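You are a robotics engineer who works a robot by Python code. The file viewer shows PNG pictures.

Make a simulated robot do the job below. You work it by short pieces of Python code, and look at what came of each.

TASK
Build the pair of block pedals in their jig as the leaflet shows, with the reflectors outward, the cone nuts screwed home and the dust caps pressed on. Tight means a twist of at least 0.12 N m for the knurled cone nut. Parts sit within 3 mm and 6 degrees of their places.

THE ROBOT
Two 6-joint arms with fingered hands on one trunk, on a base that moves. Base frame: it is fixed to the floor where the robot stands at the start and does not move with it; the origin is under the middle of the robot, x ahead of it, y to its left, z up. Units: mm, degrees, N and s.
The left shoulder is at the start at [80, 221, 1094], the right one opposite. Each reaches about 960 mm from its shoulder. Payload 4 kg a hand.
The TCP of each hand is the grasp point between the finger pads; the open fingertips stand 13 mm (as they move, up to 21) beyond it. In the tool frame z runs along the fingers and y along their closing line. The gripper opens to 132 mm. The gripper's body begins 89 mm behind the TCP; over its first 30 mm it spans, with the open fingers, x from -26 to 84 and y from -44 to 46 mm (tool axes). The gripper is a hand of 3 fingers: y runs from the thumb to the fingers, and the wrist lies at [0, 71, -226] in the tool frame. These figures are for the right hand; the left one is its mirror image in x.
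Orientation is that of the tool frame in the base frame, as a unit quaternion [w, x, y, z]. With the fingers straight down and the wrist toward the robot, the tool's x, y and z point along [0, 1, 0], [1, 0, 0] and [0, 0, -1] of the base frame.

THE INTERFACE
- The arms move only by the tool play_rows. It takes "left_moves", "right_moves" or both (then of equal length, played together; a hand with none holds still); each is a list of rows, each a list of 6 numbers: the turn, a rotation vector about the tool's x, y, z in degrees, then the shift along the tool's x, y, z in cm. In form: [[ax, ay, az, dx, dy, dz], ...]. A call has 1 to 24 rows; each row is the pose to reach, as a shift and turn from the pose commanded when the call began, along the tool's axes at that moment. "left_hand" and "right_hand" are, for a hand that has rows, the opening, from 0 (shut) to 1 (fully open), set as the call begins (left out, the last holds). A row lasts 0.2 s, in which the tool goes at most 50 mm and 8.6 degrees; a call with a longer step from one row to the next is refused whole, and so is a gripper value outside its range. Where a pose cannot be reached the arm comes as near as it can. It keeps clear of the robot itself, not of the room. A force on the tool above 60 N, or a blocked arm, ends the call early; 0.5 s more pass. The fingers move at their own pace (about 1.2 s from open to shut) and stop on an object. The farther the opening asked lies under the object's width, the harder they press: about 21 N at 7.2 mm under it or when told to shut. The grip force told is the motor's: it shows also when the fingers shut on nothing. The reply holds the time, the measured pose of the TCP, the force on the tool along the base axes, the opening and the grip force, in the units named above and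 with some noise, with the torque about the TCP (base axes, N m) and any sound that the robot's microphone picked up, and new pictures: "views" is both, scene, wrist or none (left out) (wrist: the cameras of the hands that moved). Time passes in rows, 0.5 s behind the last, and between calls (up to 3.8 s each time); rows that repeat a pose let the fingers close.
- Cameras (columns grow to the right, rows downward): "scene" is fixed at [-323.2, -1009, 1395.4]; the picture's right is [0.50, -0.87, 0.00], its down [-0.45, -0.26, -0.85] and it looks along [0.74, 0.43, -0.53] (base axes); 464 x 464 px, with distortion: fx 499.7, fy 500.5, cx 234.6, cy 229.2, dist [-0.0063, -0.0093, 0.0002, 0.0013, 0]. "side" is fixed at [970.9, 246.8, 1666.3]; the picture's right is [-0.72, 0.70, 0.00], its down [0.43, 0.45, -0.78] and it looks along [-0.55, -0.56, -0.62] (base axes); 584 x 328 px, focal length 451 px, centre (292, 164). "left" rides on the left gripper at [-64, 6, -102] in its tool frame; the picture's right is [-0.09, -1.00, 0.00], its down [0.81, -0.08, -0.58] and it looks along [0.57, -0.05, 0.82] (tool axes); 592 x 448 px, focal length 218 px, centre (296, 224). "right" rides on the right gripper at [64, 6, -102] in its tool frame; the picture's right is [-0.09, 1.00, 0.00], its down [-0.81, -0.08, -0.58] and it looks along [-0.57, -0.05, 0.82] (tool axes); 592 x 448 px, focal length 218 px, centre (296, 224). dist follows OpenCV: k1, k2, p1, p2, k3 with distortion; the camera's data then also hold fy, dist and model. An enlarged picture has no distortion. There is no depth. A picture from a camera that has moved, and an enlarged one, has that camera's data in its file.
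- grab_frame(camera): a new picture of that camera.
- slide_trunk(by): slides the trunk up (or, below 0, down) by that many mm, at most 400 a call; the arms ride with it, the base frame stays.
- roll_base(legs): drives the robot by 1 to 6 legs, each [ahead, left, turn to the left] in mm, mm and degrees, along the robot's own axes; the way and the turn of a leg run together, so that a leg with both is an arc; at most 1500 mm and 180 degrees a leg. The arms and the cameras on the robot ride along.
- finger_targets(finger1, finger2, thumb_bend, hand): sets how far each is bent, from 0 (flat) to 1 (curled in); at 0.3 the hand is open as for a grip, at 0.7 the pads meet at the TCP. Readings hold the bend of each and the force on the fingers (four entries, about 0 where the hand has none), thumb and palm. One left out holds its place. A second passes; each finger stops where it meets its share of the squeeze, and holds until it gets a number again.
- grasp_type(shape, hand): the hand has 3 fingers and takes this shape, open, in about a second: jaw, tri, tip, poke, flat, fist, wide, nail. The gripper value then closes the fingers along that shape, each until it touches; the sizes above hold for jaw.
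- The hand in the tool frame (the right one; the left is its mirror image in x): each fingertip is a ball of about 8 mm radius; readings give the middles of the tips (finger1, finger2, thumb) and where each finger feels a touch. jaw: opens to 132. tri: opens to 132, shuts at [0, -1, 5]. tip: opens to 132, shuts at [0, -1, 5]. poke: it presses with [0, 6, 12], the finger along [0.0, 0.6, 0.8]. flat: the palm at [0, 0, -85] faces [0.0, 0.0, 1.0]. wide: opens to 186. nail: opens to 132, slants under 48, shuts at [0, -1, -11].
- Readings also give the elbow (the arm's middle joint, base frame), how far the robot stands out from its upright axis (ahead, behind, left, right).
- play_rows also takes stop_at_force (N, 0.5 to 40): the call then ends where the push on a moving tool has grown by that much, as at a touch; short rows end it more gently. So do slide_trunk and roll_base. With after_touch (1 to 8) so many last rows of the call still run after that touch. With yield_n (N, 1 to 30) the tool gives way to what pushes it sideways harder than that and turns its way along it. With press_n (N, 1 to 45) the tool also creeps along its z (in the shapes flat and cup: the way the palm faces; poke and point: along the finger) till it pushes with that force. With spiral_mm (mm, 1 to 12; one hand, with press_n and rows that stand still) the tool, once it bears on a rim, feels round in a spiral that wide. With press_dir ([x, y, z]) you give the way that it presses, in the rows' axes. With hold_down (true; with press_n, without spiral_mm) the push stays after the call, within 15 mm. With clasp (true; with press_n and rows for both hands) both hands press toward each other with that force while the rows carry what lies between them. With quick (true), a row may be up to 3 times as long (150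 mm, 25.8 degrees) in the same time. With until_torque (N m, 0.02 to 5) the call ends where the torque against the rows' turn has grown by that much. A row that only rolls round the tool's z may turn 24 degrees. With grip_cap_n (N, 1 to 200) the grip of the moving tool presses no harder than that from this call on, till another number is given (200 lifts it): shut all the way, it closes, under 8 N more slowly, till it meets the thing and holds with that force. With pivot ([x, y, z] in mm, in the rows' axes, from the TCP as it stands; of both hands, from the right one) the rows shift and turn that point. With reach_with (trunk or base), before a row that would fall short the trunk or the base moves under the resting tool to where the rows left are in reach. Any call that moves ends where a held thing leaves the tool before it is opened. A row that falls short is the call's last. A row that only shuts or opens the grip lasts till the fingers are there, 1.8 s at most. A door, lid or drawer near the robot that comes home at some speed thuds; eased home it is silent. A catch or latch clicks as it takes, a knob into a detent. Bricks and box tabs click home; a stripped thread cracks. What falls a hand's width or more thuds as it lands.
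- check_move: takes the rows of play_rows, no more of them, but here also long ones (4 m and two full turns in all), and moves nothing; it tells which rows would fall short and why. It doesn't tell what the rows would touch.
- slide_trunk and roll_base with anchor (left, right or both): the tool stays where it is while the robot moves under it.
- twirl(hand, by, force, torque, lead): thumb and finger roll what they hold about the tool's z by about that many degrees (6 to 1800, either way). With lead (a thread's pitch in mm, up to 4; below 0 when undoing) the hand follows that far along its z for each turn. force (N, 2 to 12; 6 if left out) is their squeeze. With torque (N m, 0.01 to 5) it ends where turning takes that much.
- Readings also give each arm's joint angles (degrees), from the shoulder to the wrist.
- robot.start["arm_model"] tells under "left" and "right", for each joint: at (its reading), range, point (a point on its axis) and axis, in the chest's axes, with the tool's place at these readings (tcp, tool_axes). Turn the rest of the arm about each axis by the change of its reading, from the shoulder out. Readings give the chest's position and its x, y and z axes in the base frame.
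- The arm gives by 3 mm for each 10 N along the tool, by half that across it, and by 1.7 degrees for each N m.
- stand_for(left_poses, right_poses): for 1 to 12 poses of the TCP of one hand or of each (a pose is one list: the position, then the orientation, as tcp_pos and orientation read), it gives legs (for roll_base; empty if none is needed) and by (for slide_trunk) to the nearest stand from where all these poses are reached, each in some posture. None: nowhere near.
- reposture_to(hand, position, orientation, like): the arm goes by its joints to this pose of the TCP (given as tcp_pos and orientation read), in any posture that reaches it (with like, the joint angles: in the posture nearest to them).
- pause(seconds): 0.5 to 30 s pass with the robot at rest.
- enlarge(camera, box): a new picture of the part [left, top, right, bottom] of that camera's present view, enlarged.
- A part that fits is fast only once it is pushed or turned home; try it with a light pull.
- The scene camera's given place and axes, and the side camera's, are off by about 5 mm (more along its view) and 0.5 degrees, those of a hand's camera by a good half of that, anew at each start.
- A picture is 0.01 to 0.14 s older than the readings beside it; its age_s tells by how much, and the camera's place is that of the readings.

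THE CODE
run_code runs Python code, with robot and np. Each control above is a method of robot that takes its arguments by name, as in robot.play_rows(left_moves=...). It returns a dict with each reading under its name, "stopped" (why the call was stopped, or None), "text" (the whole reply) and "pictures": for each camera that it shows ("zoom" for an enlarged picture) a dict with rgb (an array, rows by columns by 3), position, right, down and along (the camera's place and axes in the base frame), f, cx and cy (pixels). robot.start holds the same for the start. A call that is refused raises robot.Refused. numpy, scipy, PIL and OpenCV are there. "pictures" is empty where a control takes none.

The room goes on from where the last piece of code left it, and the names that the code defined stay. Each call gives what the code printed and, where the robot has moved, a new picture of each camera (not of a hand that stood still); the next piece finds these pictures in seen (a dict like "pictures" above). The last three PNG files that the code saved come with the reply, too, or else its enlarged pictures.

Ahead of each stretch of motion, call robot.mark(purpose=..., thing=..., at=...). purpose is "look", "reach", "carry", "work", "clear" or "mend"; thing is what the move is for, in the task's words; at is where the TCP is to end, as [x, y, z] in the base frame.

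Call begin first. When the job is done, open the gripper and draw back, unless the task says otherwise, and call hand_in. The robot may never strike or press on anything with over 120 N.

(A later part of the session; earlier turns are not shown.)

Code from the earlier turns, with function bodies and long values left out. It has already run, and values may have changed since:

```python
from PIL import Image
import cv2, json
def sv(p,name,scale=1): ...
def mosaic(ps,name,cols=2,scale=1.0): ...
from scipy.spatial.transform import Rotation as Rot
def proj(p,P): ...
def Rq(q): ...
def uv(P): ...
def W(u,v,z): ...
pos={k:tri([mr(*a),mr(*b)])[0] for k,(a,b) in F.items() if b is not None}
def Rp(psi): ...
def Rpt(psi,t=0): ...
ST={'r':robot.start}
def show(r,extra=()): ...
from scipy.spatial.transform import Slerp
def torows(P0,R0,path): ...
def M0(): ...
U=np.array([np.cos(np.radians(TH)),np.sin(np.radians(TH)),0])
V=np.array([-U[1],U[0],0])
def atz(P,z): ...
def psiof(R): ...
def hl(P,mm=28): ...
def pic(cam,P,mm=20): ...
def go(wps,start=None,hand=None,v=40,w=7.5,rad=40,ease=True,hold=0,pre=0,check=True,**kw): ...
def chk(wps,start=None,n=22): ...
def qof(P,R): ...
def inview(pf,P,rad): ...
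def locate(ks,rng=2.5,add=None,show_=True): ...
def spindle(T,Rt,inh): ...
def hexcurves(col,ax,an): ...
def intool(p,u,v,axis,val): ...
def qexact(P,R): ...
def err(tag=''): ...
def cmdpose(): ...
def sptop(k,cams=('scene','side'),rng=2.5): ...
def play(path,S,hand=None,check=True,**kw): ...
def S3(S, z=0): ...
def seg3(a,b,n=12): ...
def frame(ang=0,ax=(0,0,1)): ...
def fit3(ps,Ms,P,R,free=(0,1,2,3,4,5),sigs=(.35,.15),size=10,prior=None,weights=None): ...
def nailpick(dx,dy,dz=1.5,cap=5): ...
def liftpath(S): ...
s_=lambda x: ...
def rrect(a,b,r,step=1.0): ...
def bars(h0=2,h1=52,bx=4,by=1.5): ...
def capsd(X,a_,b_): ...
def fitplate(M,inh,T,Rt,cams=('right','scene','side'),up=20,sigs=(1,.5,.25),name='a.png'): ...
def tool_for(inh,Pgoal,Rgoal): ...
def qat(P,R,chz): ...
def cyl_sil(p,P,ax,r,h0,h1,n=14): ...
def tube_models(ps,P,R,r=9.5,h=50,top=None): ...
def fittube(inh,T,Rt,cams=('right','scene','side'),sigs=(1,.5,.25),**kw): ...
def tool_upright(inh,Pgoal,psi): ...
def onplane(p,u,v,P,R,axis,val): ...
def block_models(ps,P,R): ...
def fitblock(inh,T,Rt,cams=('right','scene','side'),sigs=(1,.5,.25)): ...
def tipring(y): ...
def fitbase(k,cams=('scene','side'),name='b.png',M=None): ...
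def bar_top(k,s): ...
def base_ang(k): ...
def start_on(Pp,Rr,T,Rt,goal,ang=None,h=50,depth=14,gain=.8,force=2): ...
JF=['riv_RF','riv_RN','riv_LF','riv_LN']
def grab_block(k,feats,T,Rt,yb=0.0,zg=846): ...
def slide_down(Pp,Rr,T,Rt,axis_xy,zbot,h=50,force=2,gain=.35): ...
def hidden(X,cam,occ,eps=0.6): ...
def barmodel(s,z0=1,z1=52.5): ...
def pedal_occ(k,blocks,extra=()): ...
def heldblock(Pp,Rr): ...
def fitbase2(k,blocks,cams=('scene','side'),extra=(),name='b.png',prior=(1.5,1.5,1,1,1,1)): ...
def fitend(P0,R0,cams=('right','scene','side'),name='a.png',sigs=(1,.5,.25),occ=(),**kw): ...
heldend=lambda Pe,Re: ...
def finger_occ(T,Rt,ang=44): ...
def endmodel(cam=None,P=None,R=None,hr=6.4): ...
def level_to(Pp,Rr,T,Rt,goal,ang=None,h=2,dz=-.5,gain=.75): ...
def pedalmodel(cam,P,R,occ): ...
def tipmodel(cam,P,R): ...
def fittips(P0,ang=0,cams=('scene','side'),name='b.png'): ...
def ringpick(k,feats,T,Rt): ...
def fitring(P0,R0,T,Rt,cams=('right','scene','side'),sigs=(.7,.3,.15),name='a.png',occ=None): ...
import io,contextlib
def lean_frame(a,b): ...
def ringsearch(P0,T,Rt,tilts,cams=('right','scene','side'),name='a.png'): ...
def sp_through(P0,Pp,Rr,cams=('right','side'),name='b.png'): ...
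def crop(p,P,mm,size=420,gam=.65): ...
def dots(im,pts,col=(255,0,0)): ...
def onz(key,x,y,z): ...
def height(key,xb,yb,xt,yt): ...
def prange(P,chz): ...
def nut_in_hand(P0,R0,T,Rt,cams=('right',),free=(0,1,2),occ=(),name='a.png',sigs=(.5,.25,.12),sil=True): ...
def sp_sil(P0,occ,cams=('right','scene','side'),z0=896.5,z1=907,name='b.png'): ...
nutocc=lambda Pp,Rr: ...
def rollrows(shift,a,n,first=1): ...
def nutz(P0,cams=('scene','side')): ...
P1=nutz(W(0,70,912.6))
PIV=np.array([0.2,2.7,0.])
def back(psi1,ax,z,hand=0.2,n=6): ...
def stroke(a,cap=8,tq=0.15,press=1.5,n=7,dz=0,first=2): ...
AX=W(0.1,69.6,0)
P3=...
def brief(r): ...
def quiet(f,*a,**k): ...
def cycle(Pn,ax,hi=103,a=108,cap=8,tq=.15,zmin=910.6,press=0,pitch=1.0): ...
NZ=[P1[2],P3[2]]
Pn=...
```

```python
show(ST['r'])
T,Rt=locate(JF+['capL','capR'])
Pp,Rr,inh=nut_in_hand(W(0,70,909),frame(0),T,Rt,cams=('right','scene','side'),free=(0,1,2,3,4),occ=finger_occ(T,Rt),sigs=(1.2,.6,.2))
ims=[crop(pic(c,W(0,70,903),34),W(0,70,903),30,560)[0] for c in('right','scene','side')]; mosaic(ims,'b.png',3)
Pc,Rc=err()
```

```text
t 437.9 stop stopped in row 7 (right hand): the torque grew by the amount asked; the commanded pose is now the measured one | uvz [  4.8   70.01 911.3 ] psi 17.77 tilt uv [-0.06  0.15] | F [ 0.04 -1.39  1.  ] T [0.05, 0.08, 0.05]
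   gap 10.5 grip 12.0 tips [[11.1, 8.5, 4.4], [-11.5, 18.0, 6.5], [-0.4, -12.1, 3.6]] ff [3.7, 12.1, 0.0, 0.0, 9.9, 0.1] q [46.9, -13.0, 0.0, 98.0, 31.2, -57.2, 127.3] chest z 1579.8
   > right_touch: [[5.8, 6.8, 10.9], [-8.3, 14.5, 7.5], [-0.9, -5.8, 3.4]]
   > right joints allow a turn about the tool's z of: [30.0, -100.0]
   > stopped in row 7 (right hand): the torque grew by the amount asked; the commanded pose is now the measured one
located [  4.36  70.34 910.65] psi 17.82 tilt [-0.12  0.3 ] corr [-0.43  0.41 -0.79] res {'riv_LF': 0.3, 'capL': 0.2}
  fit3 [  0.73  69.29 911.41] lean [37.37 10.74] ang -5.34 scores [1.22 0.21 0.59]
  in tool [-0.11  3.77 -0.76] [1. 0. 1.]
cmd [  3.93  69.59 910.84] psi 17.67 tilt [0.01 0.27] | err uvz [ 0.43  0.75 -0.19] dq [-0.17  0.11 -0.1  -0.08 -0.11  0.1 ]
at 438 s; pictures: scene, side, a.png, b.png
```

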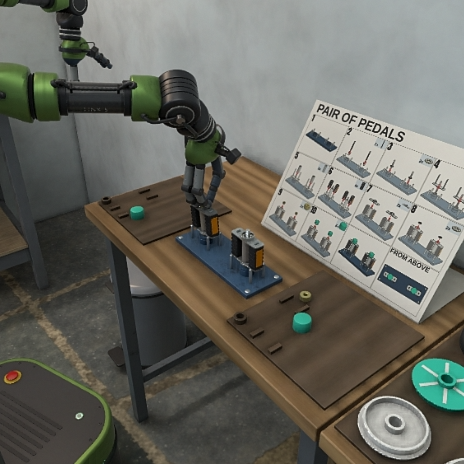

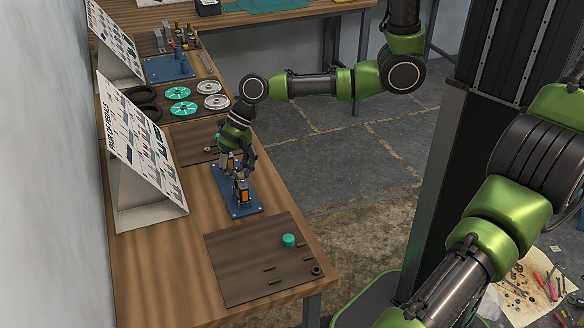

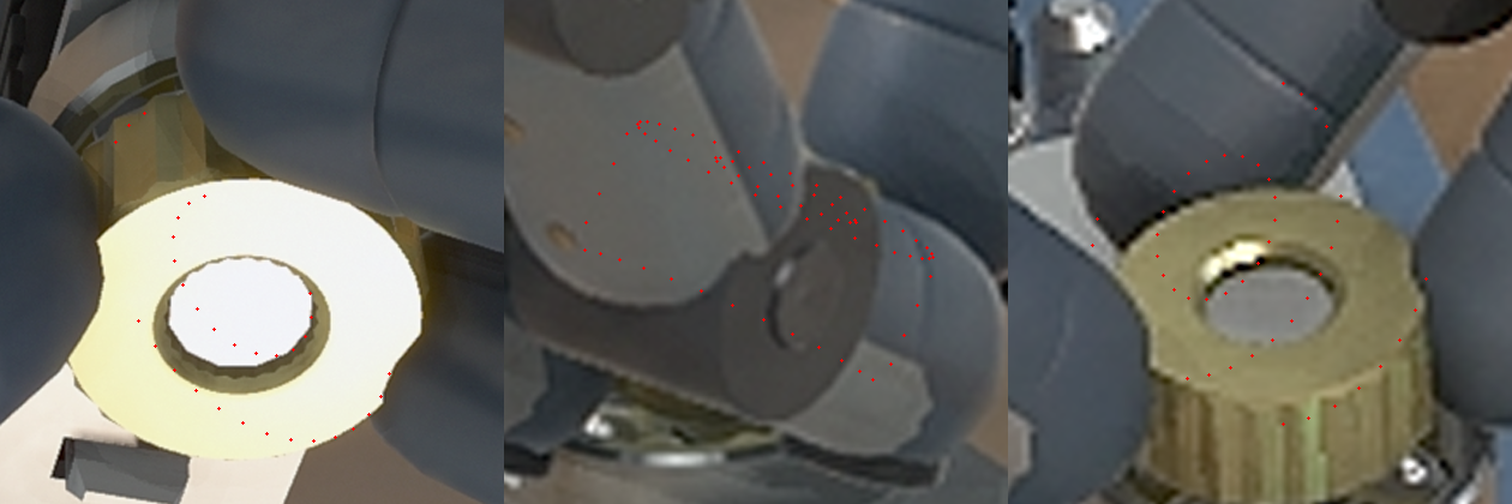

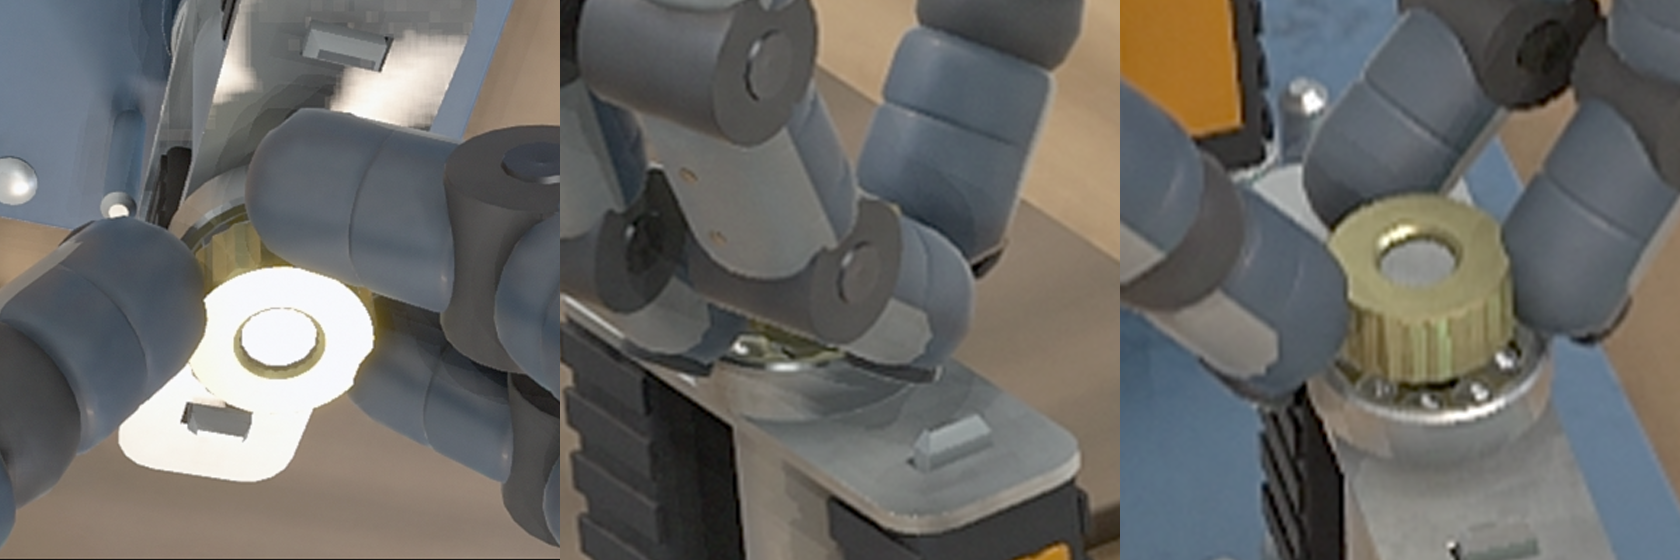

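```python
r=back(103,AX,911.2,n=5)
Pn=nutz(W(0,70,908.9)); NZ.append(Pn[2])
T,Rt=ST['pose']
Pe,Re=fitend(W(0,70,890.7),frame(0),cams=('scene','side','right'),occ=finger_occ(T,Rt)+nutocc(Pn,frame(0)),name='b.png',sigs=(.6,.3,.15))
```

```text
t 439.7 stop None | uvz [  0.01  72.67 911.9 ] psi 102.88 tilt uv [-0.1   0.33] | F [-0.09 -0.04 -0.3 ] T [-0.01, 0.0, -0.01]
   gap 27.4 grip 0.0 tips [[11.6, 21.6, 5.2], [-11.9, 22.3, 6.7], [-0.2, -22.0, 4.2]] ff [0.1, 0.1, 0.0, 0.0, 0.1, 0.0] q [48.3, 0.6, 0.0, 84.6, 32.5, -109.7, 55.6] chest z 1579.7
   > right joints allow a turn about the tool's z of: [110.0, -10.0]
  fit3 [  0.16  69.89 909.02] lean [0. 0.] ang 0.00 scores [1.11 1.19]
  in tool [1.16 2.57 2.37] [1 1]
  fit3 [  0.07  70.07 889.89] lean [-0.12 -1.72] ang -1.51 scores [1.03 1.01 1.11]
at 440 s; pictures: scene, right, side, a.png, b.png
```

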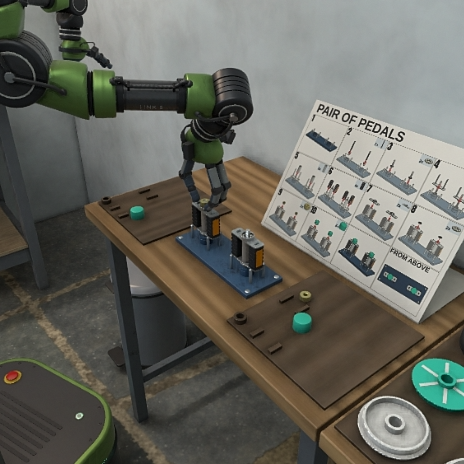

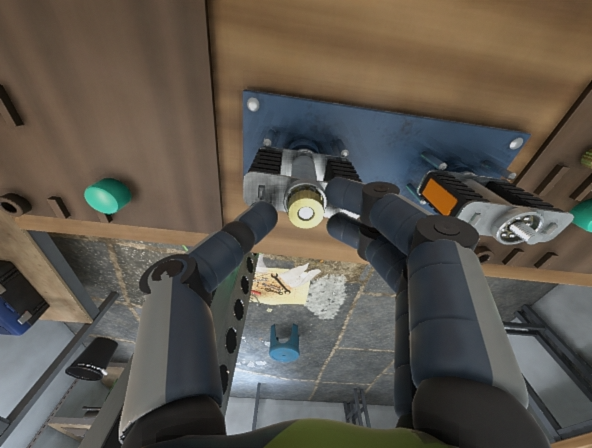

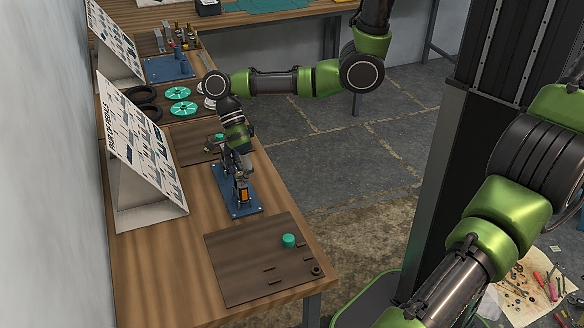

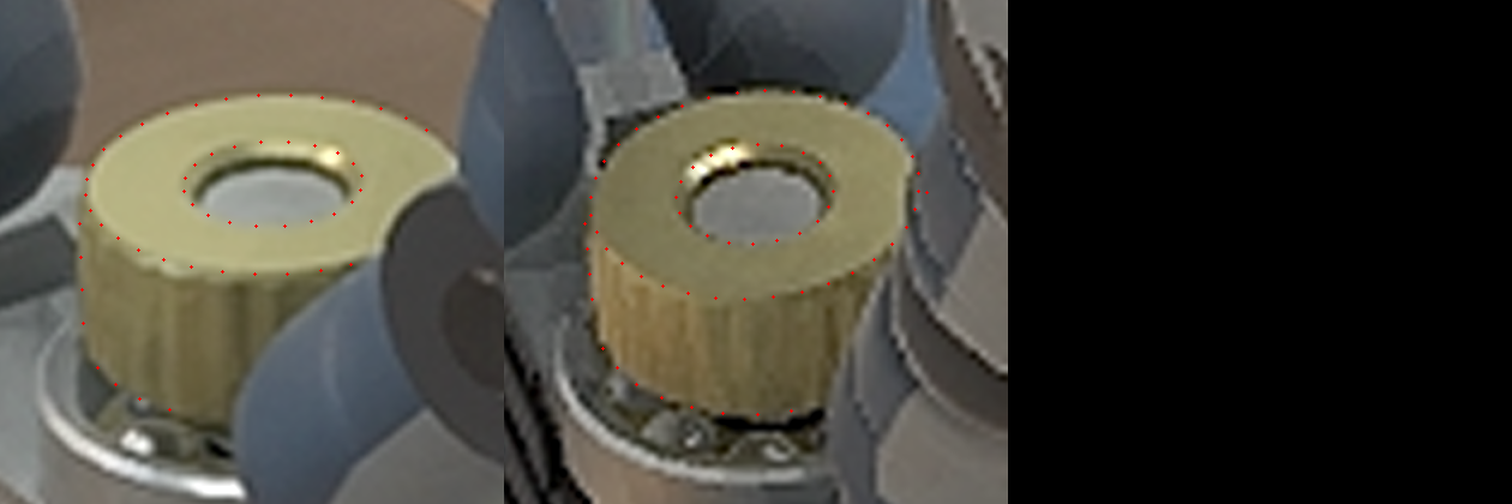

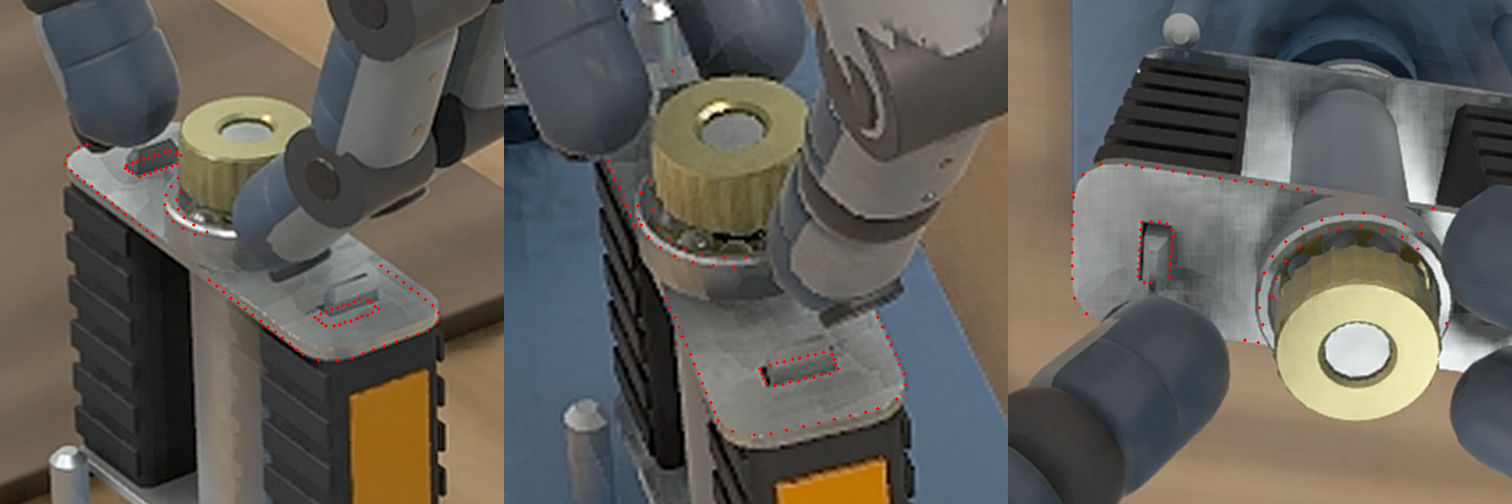

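```python
def stroke(a,cap=20,tq=0.15,hand=0.085,n=7,dz=0,first=1,press=0):
    rows=rollrows([0,0,0],a,n,first)
    for x in rows: x[5]=float(dz/10*x[2]/a)
    c=robot.check_move(right_moves=rows); assert 'every row is in reach' in c['text'],c['text']
    return show(robot.play_rows(right_moves=rows,right_hand=hand,grip_cap_n=cap,until_torque=tq,pivot=PIV.tolist()))
def cycle(Pn,ax,hi=103,a=108,cap=20,tq=.12,zmin=911.0,pitch=.8,hand=.085):
    r=quiet(stroke,a,cap=cap,tq=tq,hand=hand,dz=pitch*a/360); print('turn',brief(r),'tips',r['right_fingertips'])
    if r['stopped']: return None,r
    z=max(Pn[2]-pitch*a/360+1.5,zmin)
    r=quiet(back,hi,ax,z); Pn=quiet(nutz,Pn-[0,0,pitch*a/360]); print('   back z %.1f F'%r['right_tcp_pos'][2],r['right_wrist_force'],'nut',uv(Pn))
    return Pn,r
PIV=np.array([0.2,2.4,0.])
for i in range(2):
    Pq,r=cycle(Pn,AX)
    if Pq is None: break
    Pn=Pq; NZ.append(Pn[2])
print(np.round(NZ,2))
```

```text
turn t 442.1 stop stopped in row 5 (right hand): the torque grew by the amount asked; the commanded pose is now the measured one uvz [  0.88  72.38 911.7 ] psi 50.8 F [0.5, -0.7, 0.2] T [-0.04, 0.03, 0.01] ff [6.3 4.4 6.6] touch [[7.4, 12.6, 11.4], [-6.5, 12.1, 8.7], [1.1, -6.9, 2.8]] tips [[11.7, 13.6, 5.4], [-12.3, 15.2, 4.8], [0.4, -12.6, 2.9]]
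[912.81 912.56 912.34 912.05 911.87 911.61 911.32 911.12 910.88 910.58 910.37 910.09 909.9  909.66 909.41 908.93 909.02]
at 442 s; pictures: scene, right, side
```

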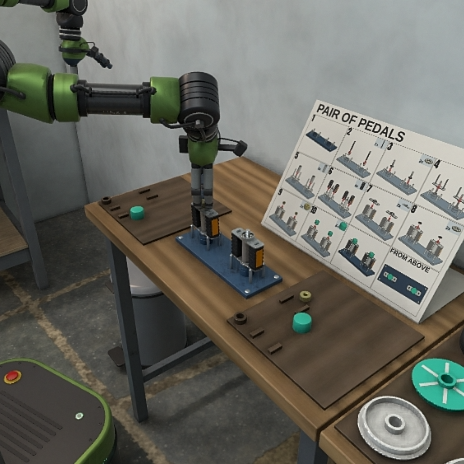

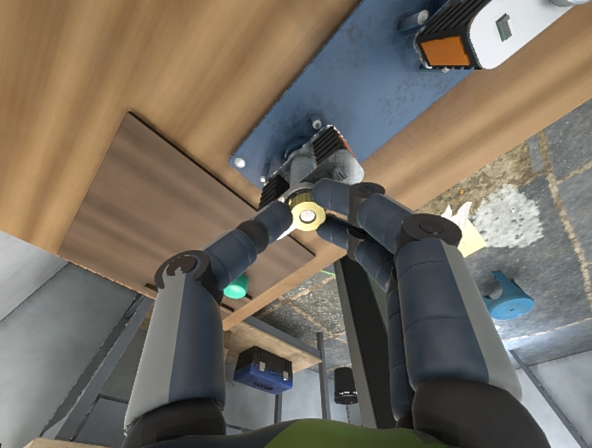

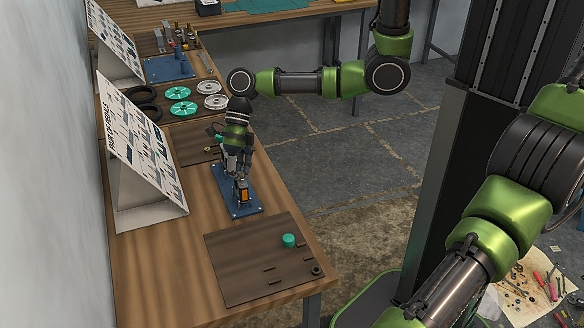

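```python
PV=np.array([0.2,2.4,4.3])
def prow(Pc,Rc,X,R):
    return [float(x) for x in np.r_[Rot.from_matrix(Rc.T@R).as_rotvec(degrees=True),Rc.T@(X-(Pc+Rc@PV))/10]]
def tcp_rows(Pc,Rc,XR): return torows(Pc,Rc,[(X-R@PV,R) for X,R in XR])
def ramp(a,step=8.3):
    n=int(np.ceil(abs(a)/step))+1; k=np.arange(n)+.5; sp=np.minimum(1,np.minimum(k,n-k)); return np.cumsum(sp)/sp.sum()
def back2(psi1,X,t=7,hand=0.2):
    Pc,Rc=cmdpose(); X0=Pc+Rc@PV; p0=psiof(Rc); R1=Rpt(psi1,t); sl=Slerp([0,1],Rot.from_matrix([Rc,R1]))
    a=np.degrees(Rot.from_matrix(Rc.T@R1).magnitude())
    XR=[(X0+(X-X0)*.5,Rc)]+[(X,sl(min(s,1)).as_matrix()) for s in ramp(a)]
    c=robot.check_move(right_moves=tcp_rows(Pc,Rc,XR)); assert 'every row is in reach' in c['text'],c['text']
    return show(robot.play_rows(right_moves=[prow(Pc,Rc,*x) for x in XR],right_hand=hand,pivot=PV.tolist()))
def stroke2(a,hand=0.085,cap=20,tq=.12,step=8.3,first=1):
    Pc,Rc=cmdpose(); X=Pc+Rc@PV
    XR=[(X,Rc)]*first+[(X,Rot.from_euler('z',-a*s,degrees=True).as_matrix()@Rc) for s in ramp(a,step)]
    c=robot.check_move(right_moves=tcp_rows(Pc,Rc,XR)); assert 'every row is in reach' in c['text'],c['text']
    kw={} if hand is None else dict(right_hand=hand,grip_cap_n=cap)
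    return show(robot.play_rows(right_moves=[prow(Pc,Rc,*x) for x in XR],until_torque=tq,pivot=PV.tolist(),**kw))
for t in (0,7):
    print(t,[(p,qat(atz(AX,911.6),Rpt(p,t),1579)[0][4:]) for p in(-10,-5,0,105,115,125)])
r=back2(110,atz(AX,907.4))
Pn=nutz(W(0,70,908.9)); NZ.append(Pn[2])
ims=[crop(pic(c,W(0,70,903),34),W(0,70,903),30,560)[0] for c in('right','scene','side')]; mosaic(ims,'b.png',3)
```

```text
0 [(-10, [-45, 168]), (-5, [-46, 160]), (0, [-48, 152]), (105, [-110, 54]), (115, [-114, 45]), (125, [-115, 37])]
7 [(-10, [-54, 171]), (-5, [-54, 164]), (0, [-55, 157]), (105, [-106, 56]), (115, [-110, 47]), (125, [-113, 38])]
t 445.5 stop None | uvz [ -1.52  71.92 910.6 ] psi 110.12 tilt uv [ 2.29 -6.47] | F [-0.05 -0.13  0.2 ] T [0.0, 0.0, -0.03]
   gap 26.3 grip 0.0 tips [[12.1, 20.8, 4.3], [-11.8, 21.3, 6.0], [-0.6, -22.1, 3.5]] ff [0.1, 0.1, 0.1, 0.0, 0.1, 0.0] q [44.2, -1.6, 0.0, 88.1, 25.4, -108.1, 51.6] chest z 1579.7
   > right joints allow a turn about the tool's z of: [110.0, -20.0]
  fit3 [  0.08  69.97 909.03] lean [0. 0.] ang 0.00 scores [1.09 1.15]
  in tool [0.7  2.33 2.2 ] [1 1]
at 446 s; pictures: scene, right, side, a.png, b.png
```

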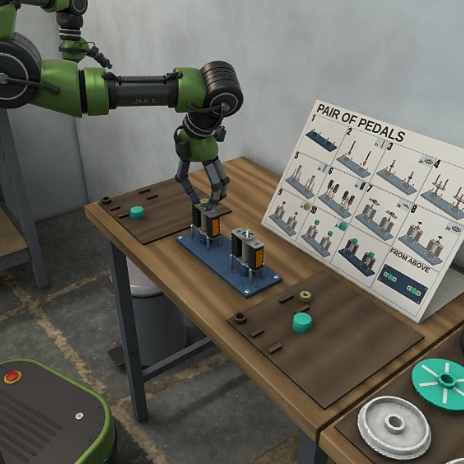

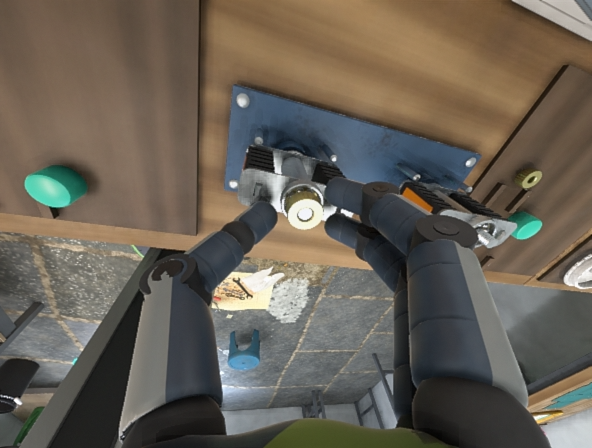

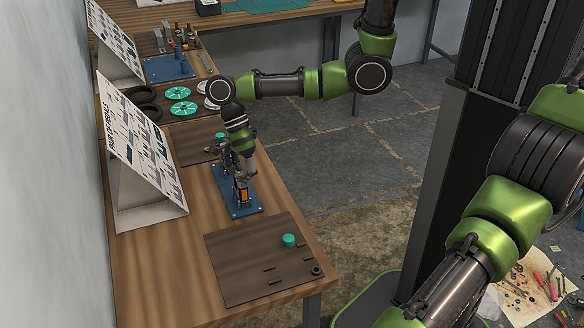

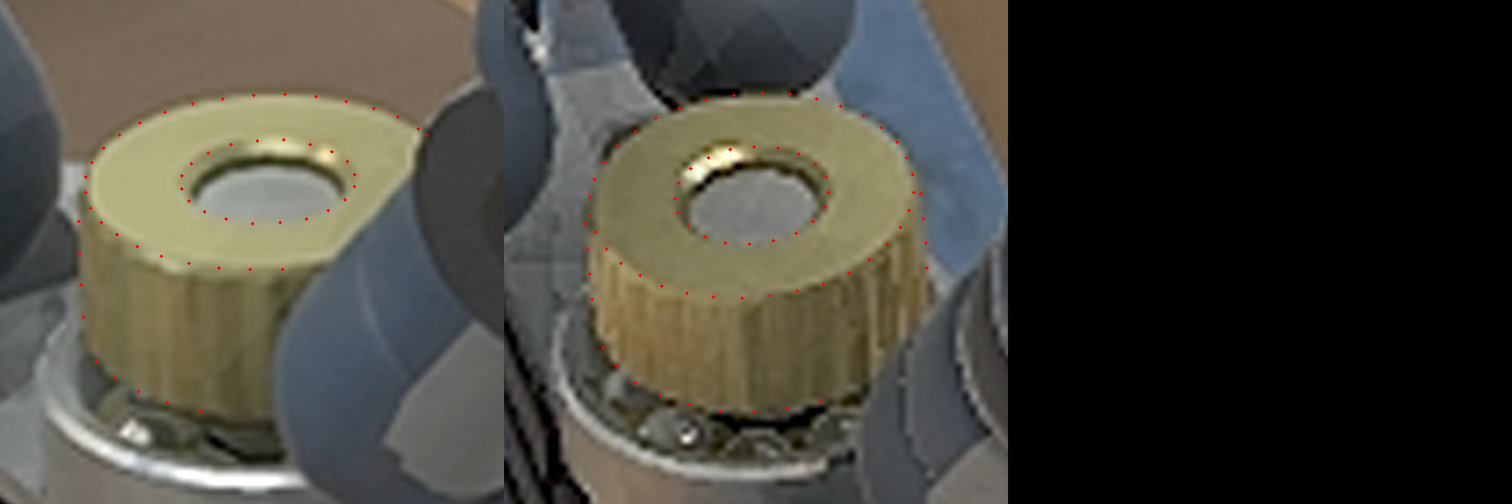

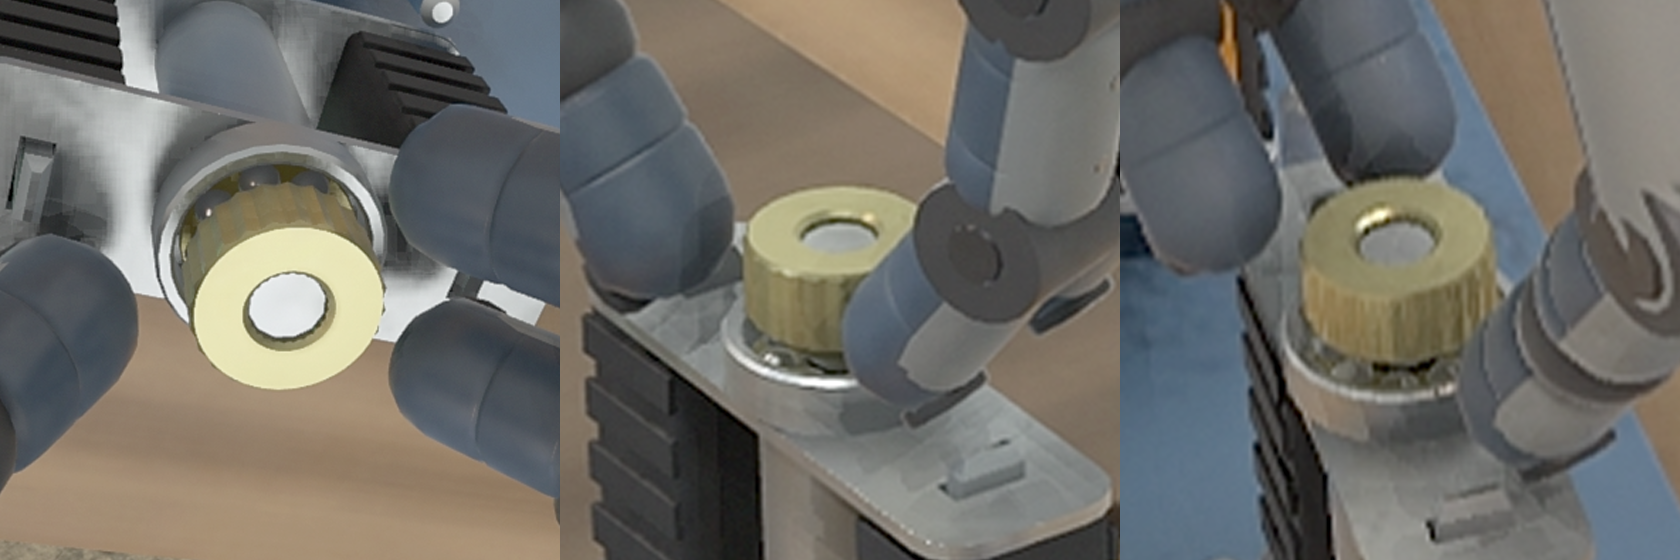

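```python
r=stroke2(112,tq=.14)
T,Rt=locate(JF+['capL','capR'])
ims=[crop(pic(c,W(0,70,903),34),W(0,70,903),30,560)[0] for c in('right','scene','side')]; mosaic(ims,'b.png',3)
```

```text
t 450.1 stop None | uvz [  2.7   70.11 911.8 ] psi -2.14 tilt uv [-6.97  0.38] | F [-0.02  1.08  0.6 ] T [0.01, -0.01, 0.03]
   gap 12.0 grip 3.7 tips [[11.8, 13.6, 4.7], [-11.3, 13.1, 6.2], [-0.3, -16.0, 4.3]] ff [2.4, 2.7, 0.1, 0.0, 3.7, 0.0] q [41.1, -11.3, 0.0, 97.8, 11.1, -55.0, 159.7] chest z 1579.7
   > right_touch: [[8.1, 9.5, 4.8], [-6.9, 8.0, 5.1], [1.0, -9.5, 3.6]]
   > right joints allow a turn about the tool's z of: [0.0, -110.0]
located [  2.37  70.03 911.82] psi -2.11 tilt [-7.05  0.37] corr [-0.45  0.13  0.11] res {'capL': 0.04}
at 450 s; pictures: scene, right, side, b.png
```

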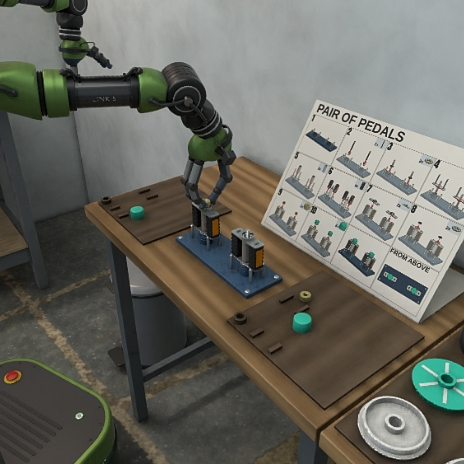

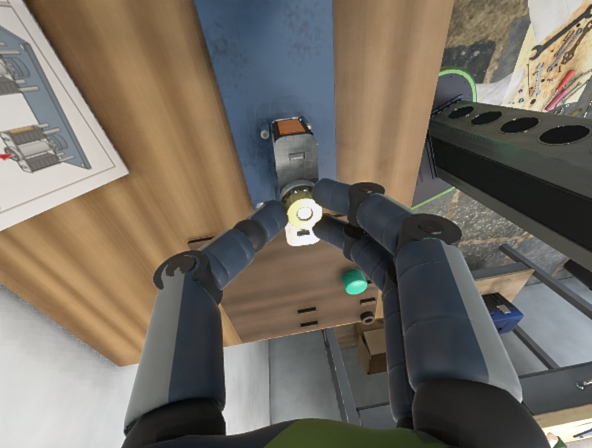

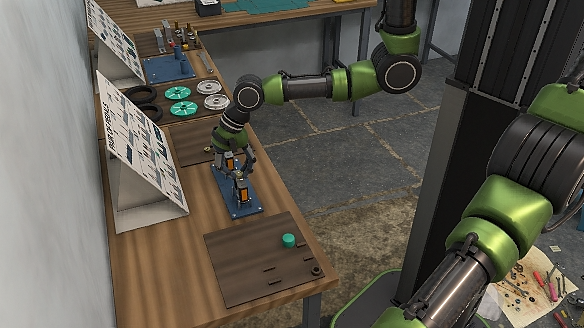

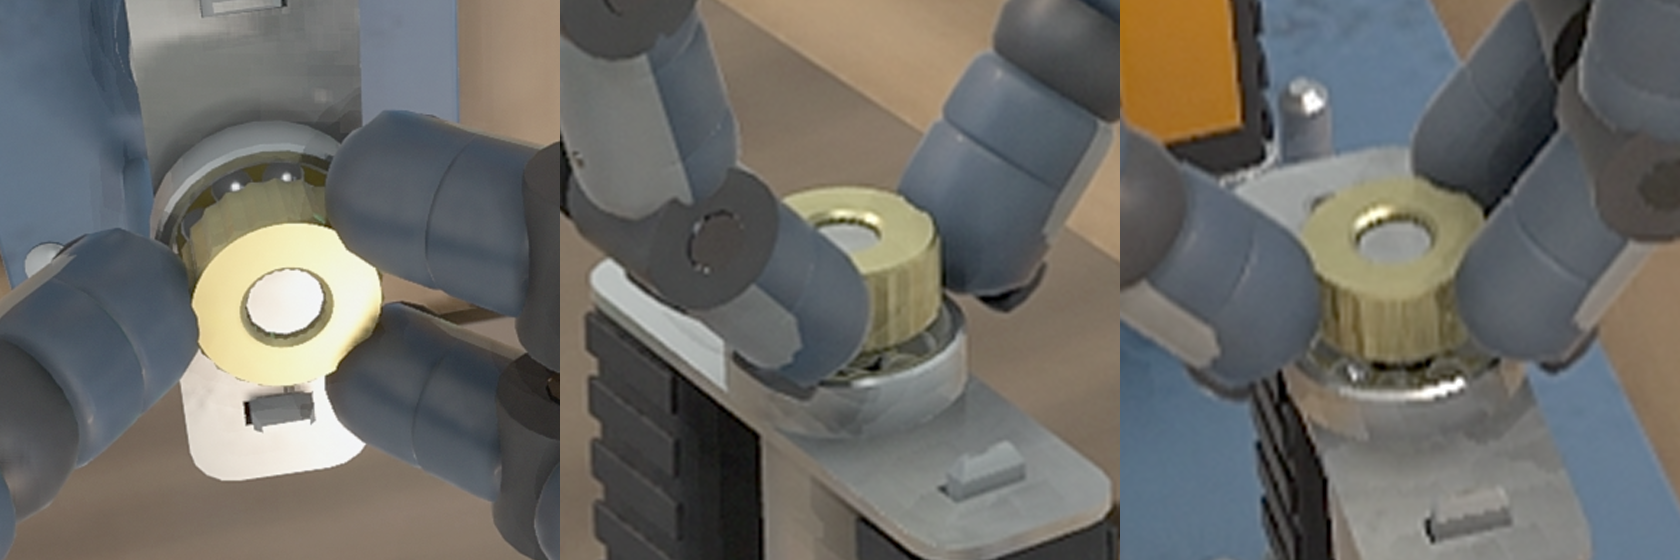

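```python
for i in range(2): Pq=nutz(W(0,70,908.9))
def knurl(P,cam='right',name='b.png'):
    p=pic(cam,P,14); a=np.radians(np.arange(0,360,.5)); out=[]
    rs=np.arange(3.4,5.2,.05); X=P+rs[:,None,None]*(np.cos(a)[None,:,None]*U+np.sin(a)[None,:,None]*V)+[0,0,-.55]
    px=proj(p,X).astype(np.float32); im=cv2.remap(np.asarray(p['rgb']).astype(np.float32),px[...,0],px[...,1],cv2.INTER_CUBIC)
    Image.fromarray(cv2.resize(np.clip(im,0,255).astype(np.uint8),(1440,290))).save(name); return p
T,Rt=ST['pose']
Ph,_,_=nut_in_hand(Pq,frame(0),T,Rt,cams=('right',),free=(0,1),occ=finger_occ(T,Rt))
p=hl(Pq,12); sv(p,'b.png',1.6)
```

```text
fit3 [ -0.08  69.89 908.61] lean [0. 0.] ang 0.00 scores [1.32 1.11]
  in tool [0.24 2.03 3.49] [0.9 1. ]
  fit3 [ -0.06  69.88 908.61] lean [0. 0.] ang 0.00 scores [1.32 1.11]
  in tool [0.25 2.01 3.49] [0.9 1. ]
  fit3 [  0.16  70.13 908.61] lean [0. 0.] ang 0.00 scores [1.57]
  in tool [-0.01  1.8   3.47] [1]
at 450 s; pictures: a.png, b.png
```

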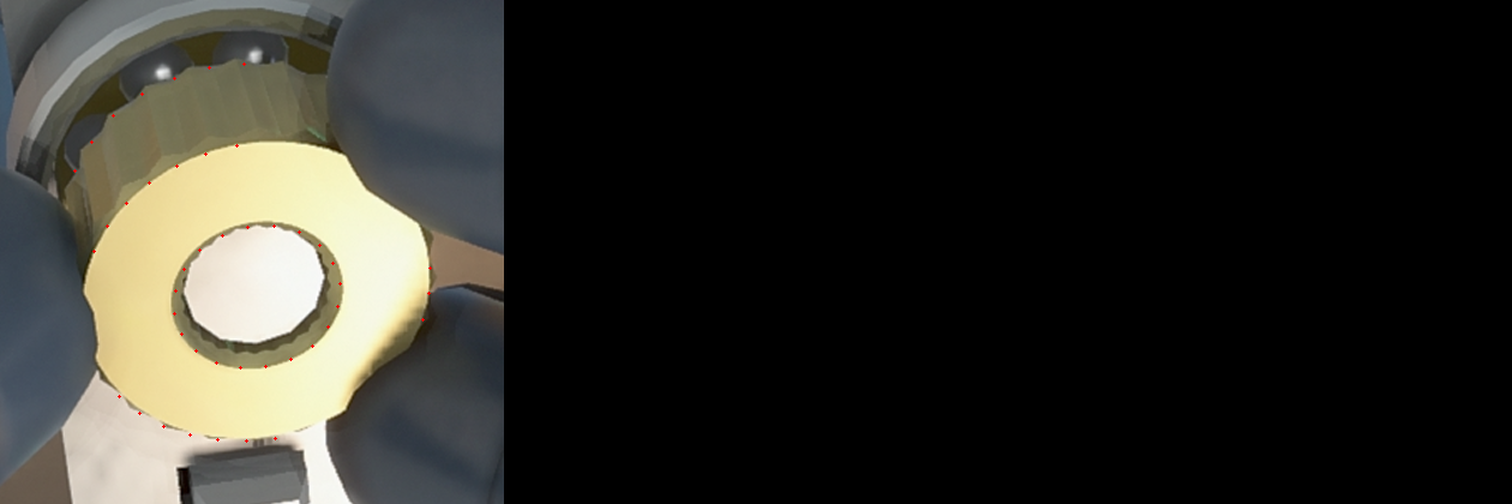

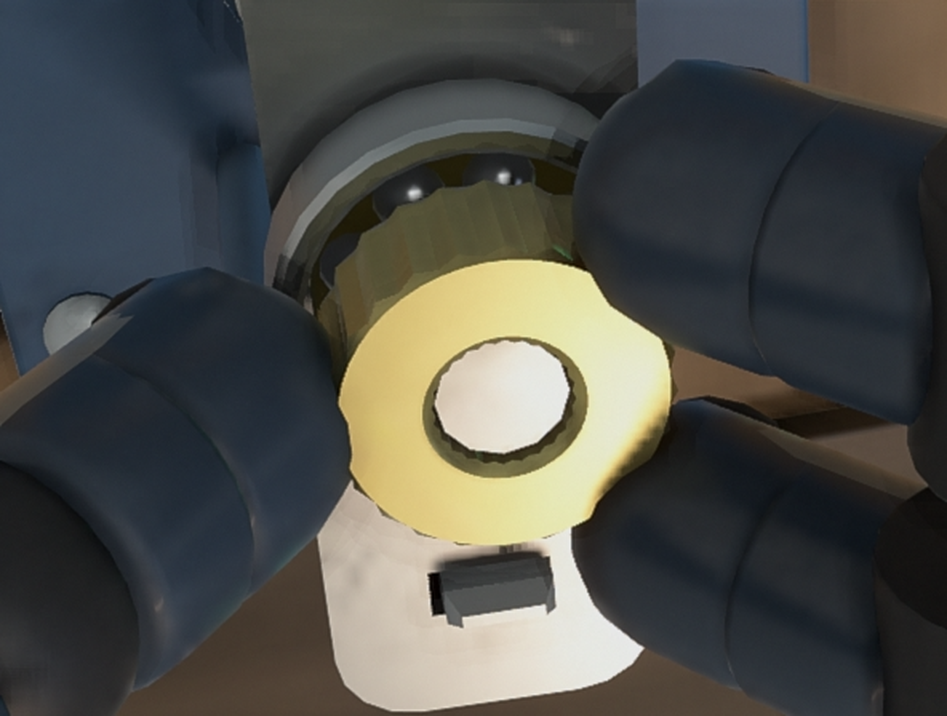

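```python
def cycle2(Pn,ax,hi=112,a=116,zp=907.2,hand=.06,tq=.12):
    r=quiet(back2,hi,atz(ax,zp)); Pn=quiet(nutz,Pn); print('back z %.1f F'%r['right_tcp_pos'][2],r['right_wrist_force'],'nut',uv(Pn))
    r=quiet(stroke2,a,hand=hand,tq=tq); print('  turn',brief(r),'tips',r['right_fingertips'])
    return Pn,r
Pn=Pq
for i in range(3):
    Pn,r=cycle2(Pn,AX); NZ.append(Pn[2])
    if r['stopped'] or (i>0 and NZ[-2]-NZ[-1]<.08): break
print(np.round(NZ,2))
```

```text
back z 910.4 F [0.4, -0.1, 0.3] nut [  0.07  69.94 909.01]
  turn t 457.0 stop stopped in row 6 (right hand): the torque grew by the amount asked; the commanded pose is now the measured one uvz [  0.28  73.32 911.1 ] psi 89.8 F [-0.2, 0.4, -0.3] T [0.0, 0.01, 0.04] ff [ 8.8  7.8 14.9] touch [[6.5, 9.6, 4.0], [-7.6, 9.1, 3.7], [0.2, -7.1, 3.2]] tips [[11.5, 13.0, 4.0], [-12.2, 13.5, 5.3], [0.3, -13.0, 2.9]]
[912.81 912.56 912.34 912.05 911.87 911.61 911.32 911.12 910.88 910.58 910.37 910.09 909.9  909.66 909.41 908.93 909.02 909.03 909.01]
at 457 s; pictures: scene, right, side, a.png
```

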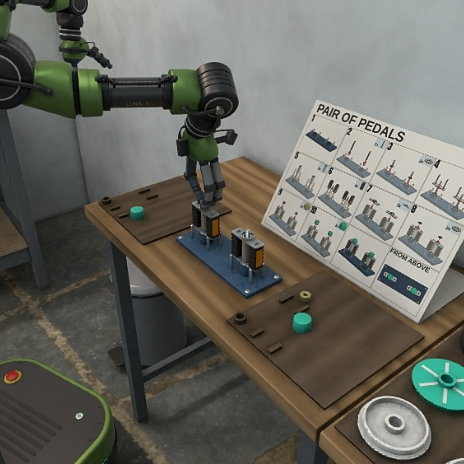

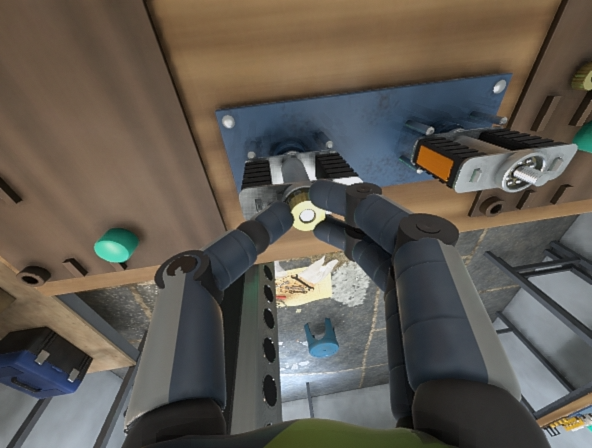

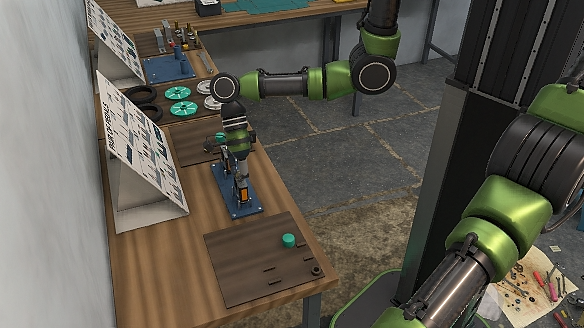

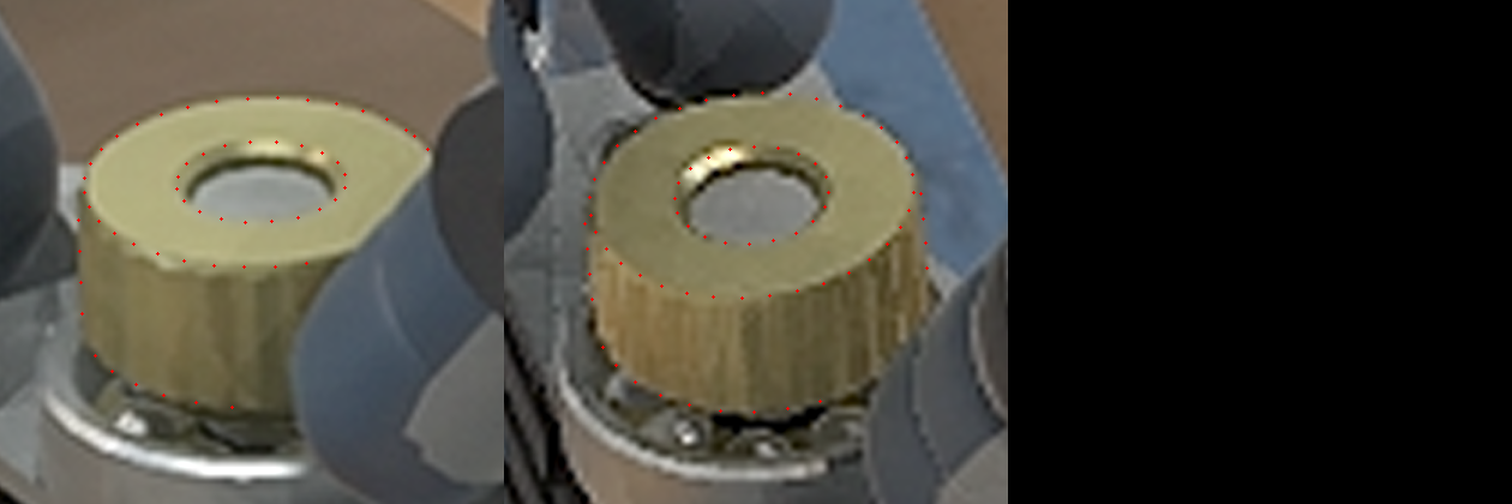

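```python
def tighten(a=40,step=2.5,tq=.16,hand=0.045):
    Pc,Rc=cmdpose(); X=Pc+Rc@PV
    XR=[(X,Rot.from_euler('z',-s,degrees=True).as_matrix()@Rc) for s in np.arange(step,a+.01,step)]
    kw={} if hand is None else dict(right_hand=hand,grip_cap_n=24)
    return show(robot.play_rows(right_moves=[prow(Pc,Rc,*x) for x in XR],until_torque=tq,pivot=PV.tolist(),**kw))
print(ST['r']['right_wrist_torque'])
r=tighten()
ims=[crop(pic(c,W(0,70,903),34),W(0,70,903),30,560)[0] for c in('scene','side')]; T,Rt=locate(JF+['capL','capR']); ims.append(crop(pic('right',W(0,70,903),34),W(0,70,903),30,560)[0]); mosaic(ims,'b.png',3)
print([l for l in r['text'].split('\n') if 'sound' in l or 'heard' in l])
```

```text
[0.0, 0.01, 0.04]
t 460.4 stop stopped in row 9 (right hand): the torque grew by the amount asked; the commanded pose is now the measured one | uvz [  1.56  73.1  910.8 ] psi 72.11 tilt uv [-2.83 -6.3 ] | F [ 0.11  1.56 -0.2 ] T [0.03, -0.04, 0.18]
   gap 13.9 grip 20.9 tips [[12.6, 12.1, 4.2], [-11.9, 14.1, 4.6], [0.3, -13.0, 2.9]] ff [14.2, 10.6, 0.0, 0.0, 20.2, 0.1] q [45.7, -4.8, 0.0, 91.3, 33.0, -90.5, 84.1] chest z 1579.7
   > right_touch: [[7.4, 8.6, 3.0], [-8.8, 10.1, 4.8], [1.1, -7.0, 3.0]]
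   > right joints allow a turn about the tool's z of: [70.0, -50.0]
   > stopped in row 9 (right hand): the torque grew by the amount asked; the commanded pose is now the measured one
located [  1.48  72.8  910.72] psi 72.07 tilt [-2.85 -6.3 ] corr [-0.42 -0.03  0.01] res {'riv_LF': 0.03}
[]
at 460 s; pictures: scene, right, side, b.png
```

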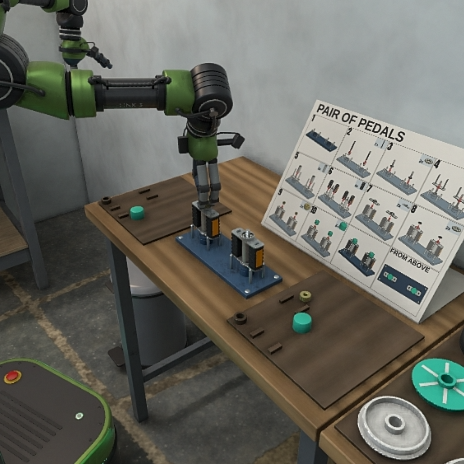

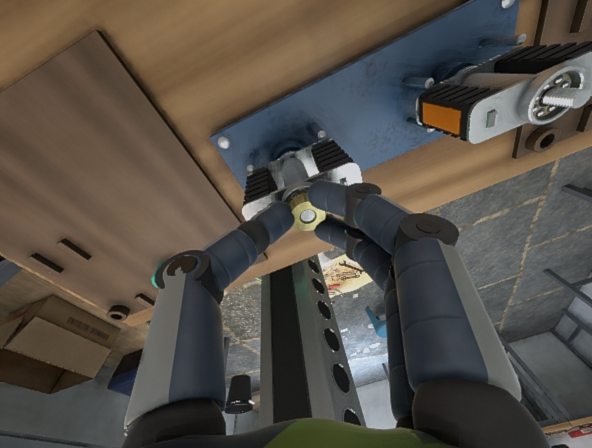

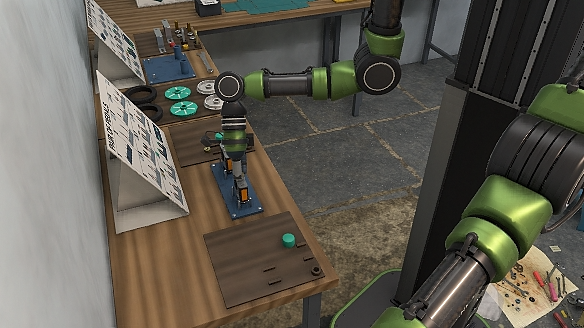

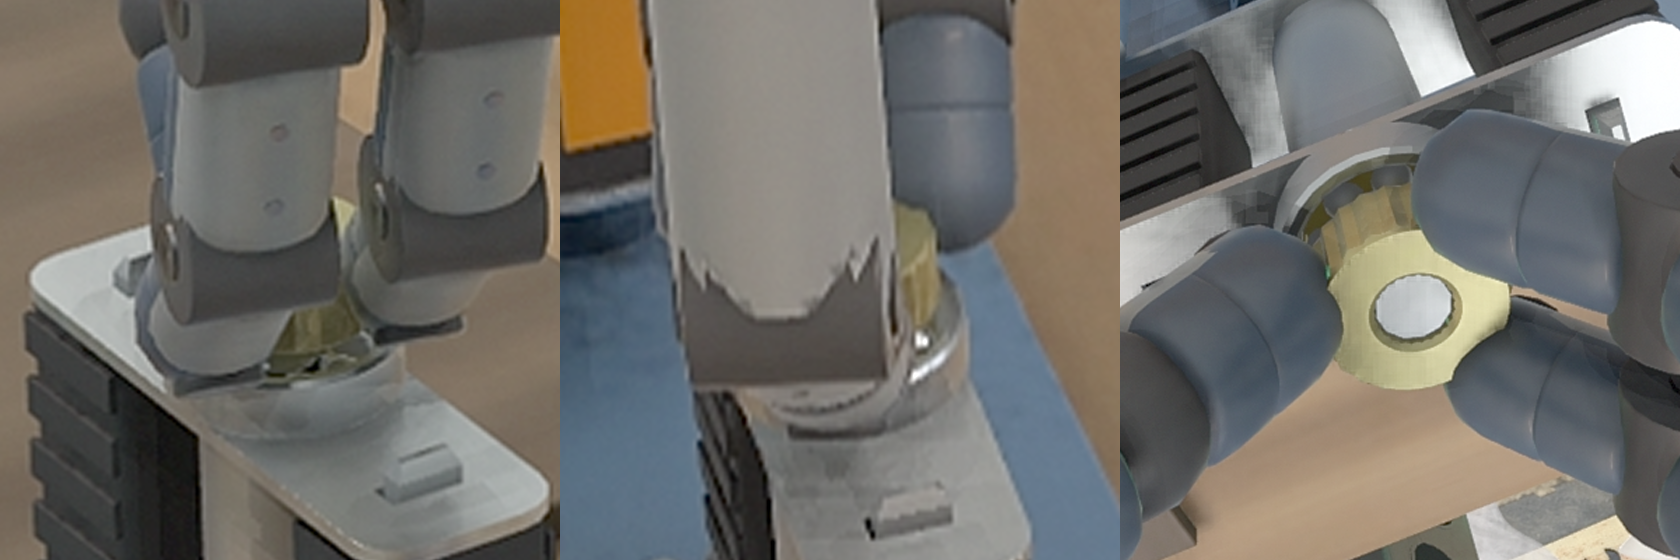

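```python
Pg=pos['nutR']
for chz in (1520,1500,1485,1470):
    print(chz,qat(atz(Pg,820.5),Rp(50),chz),qat(atz(Pg,820.5),Rpt(50,2),chz))
for z in (930,945,960): print(z,qat(atz(Pg,z),Rp(50),1580))
for t in (0,7):
    print(t,[(p,qat(W(0,-70,913),Rpt(p,t),1580)[0][4:]) for p in(-25,-20,-15,90,100,110,115)])
```

```text
1520 ([75, 31, 35, 39, -79, 65], 0.0) ([74, 30, 37, 38, -79, 67], 0.0)
1500 ([75, 28, 44, 39, -84, 69], 0.0) ([74, 27, 45, 37, -84, 70], 0.0)
1485 ([75, 27, 49, 39, -87, 71], 0.0) ([74, 26, 50, 37, -86, 72], 0.0)
1470 ([75, 25, 54, 39, -90, 73], 0.0) ([74, 25, 55, 37, -89, 74], 0.0)
930 ([75, 25, 53, 39, -89, 73], 0.0)
945 ([75, 25, 57, 39, -92, 75], 0.0)
960 ([75, 24, 61, 39, -94, 77], 0.0)
0 [(-25, [-47, 162]), (-20, [-48, 154]), (-15, [-50, 146]), (90, [-110, 50]), (100, [-113, 41]), (110, [-115, 33]), (115, [-115, 28])]
7 [(-25, [-54, 165]), (-20, [-55, 158]), (-15, [-57, 152]), (90, [-106, 52]), (100, [-109, 43]), (110, [-112, 34]), (115, [-113, 29])]
at 460 s; pictures: none, as the robot has not moved
```

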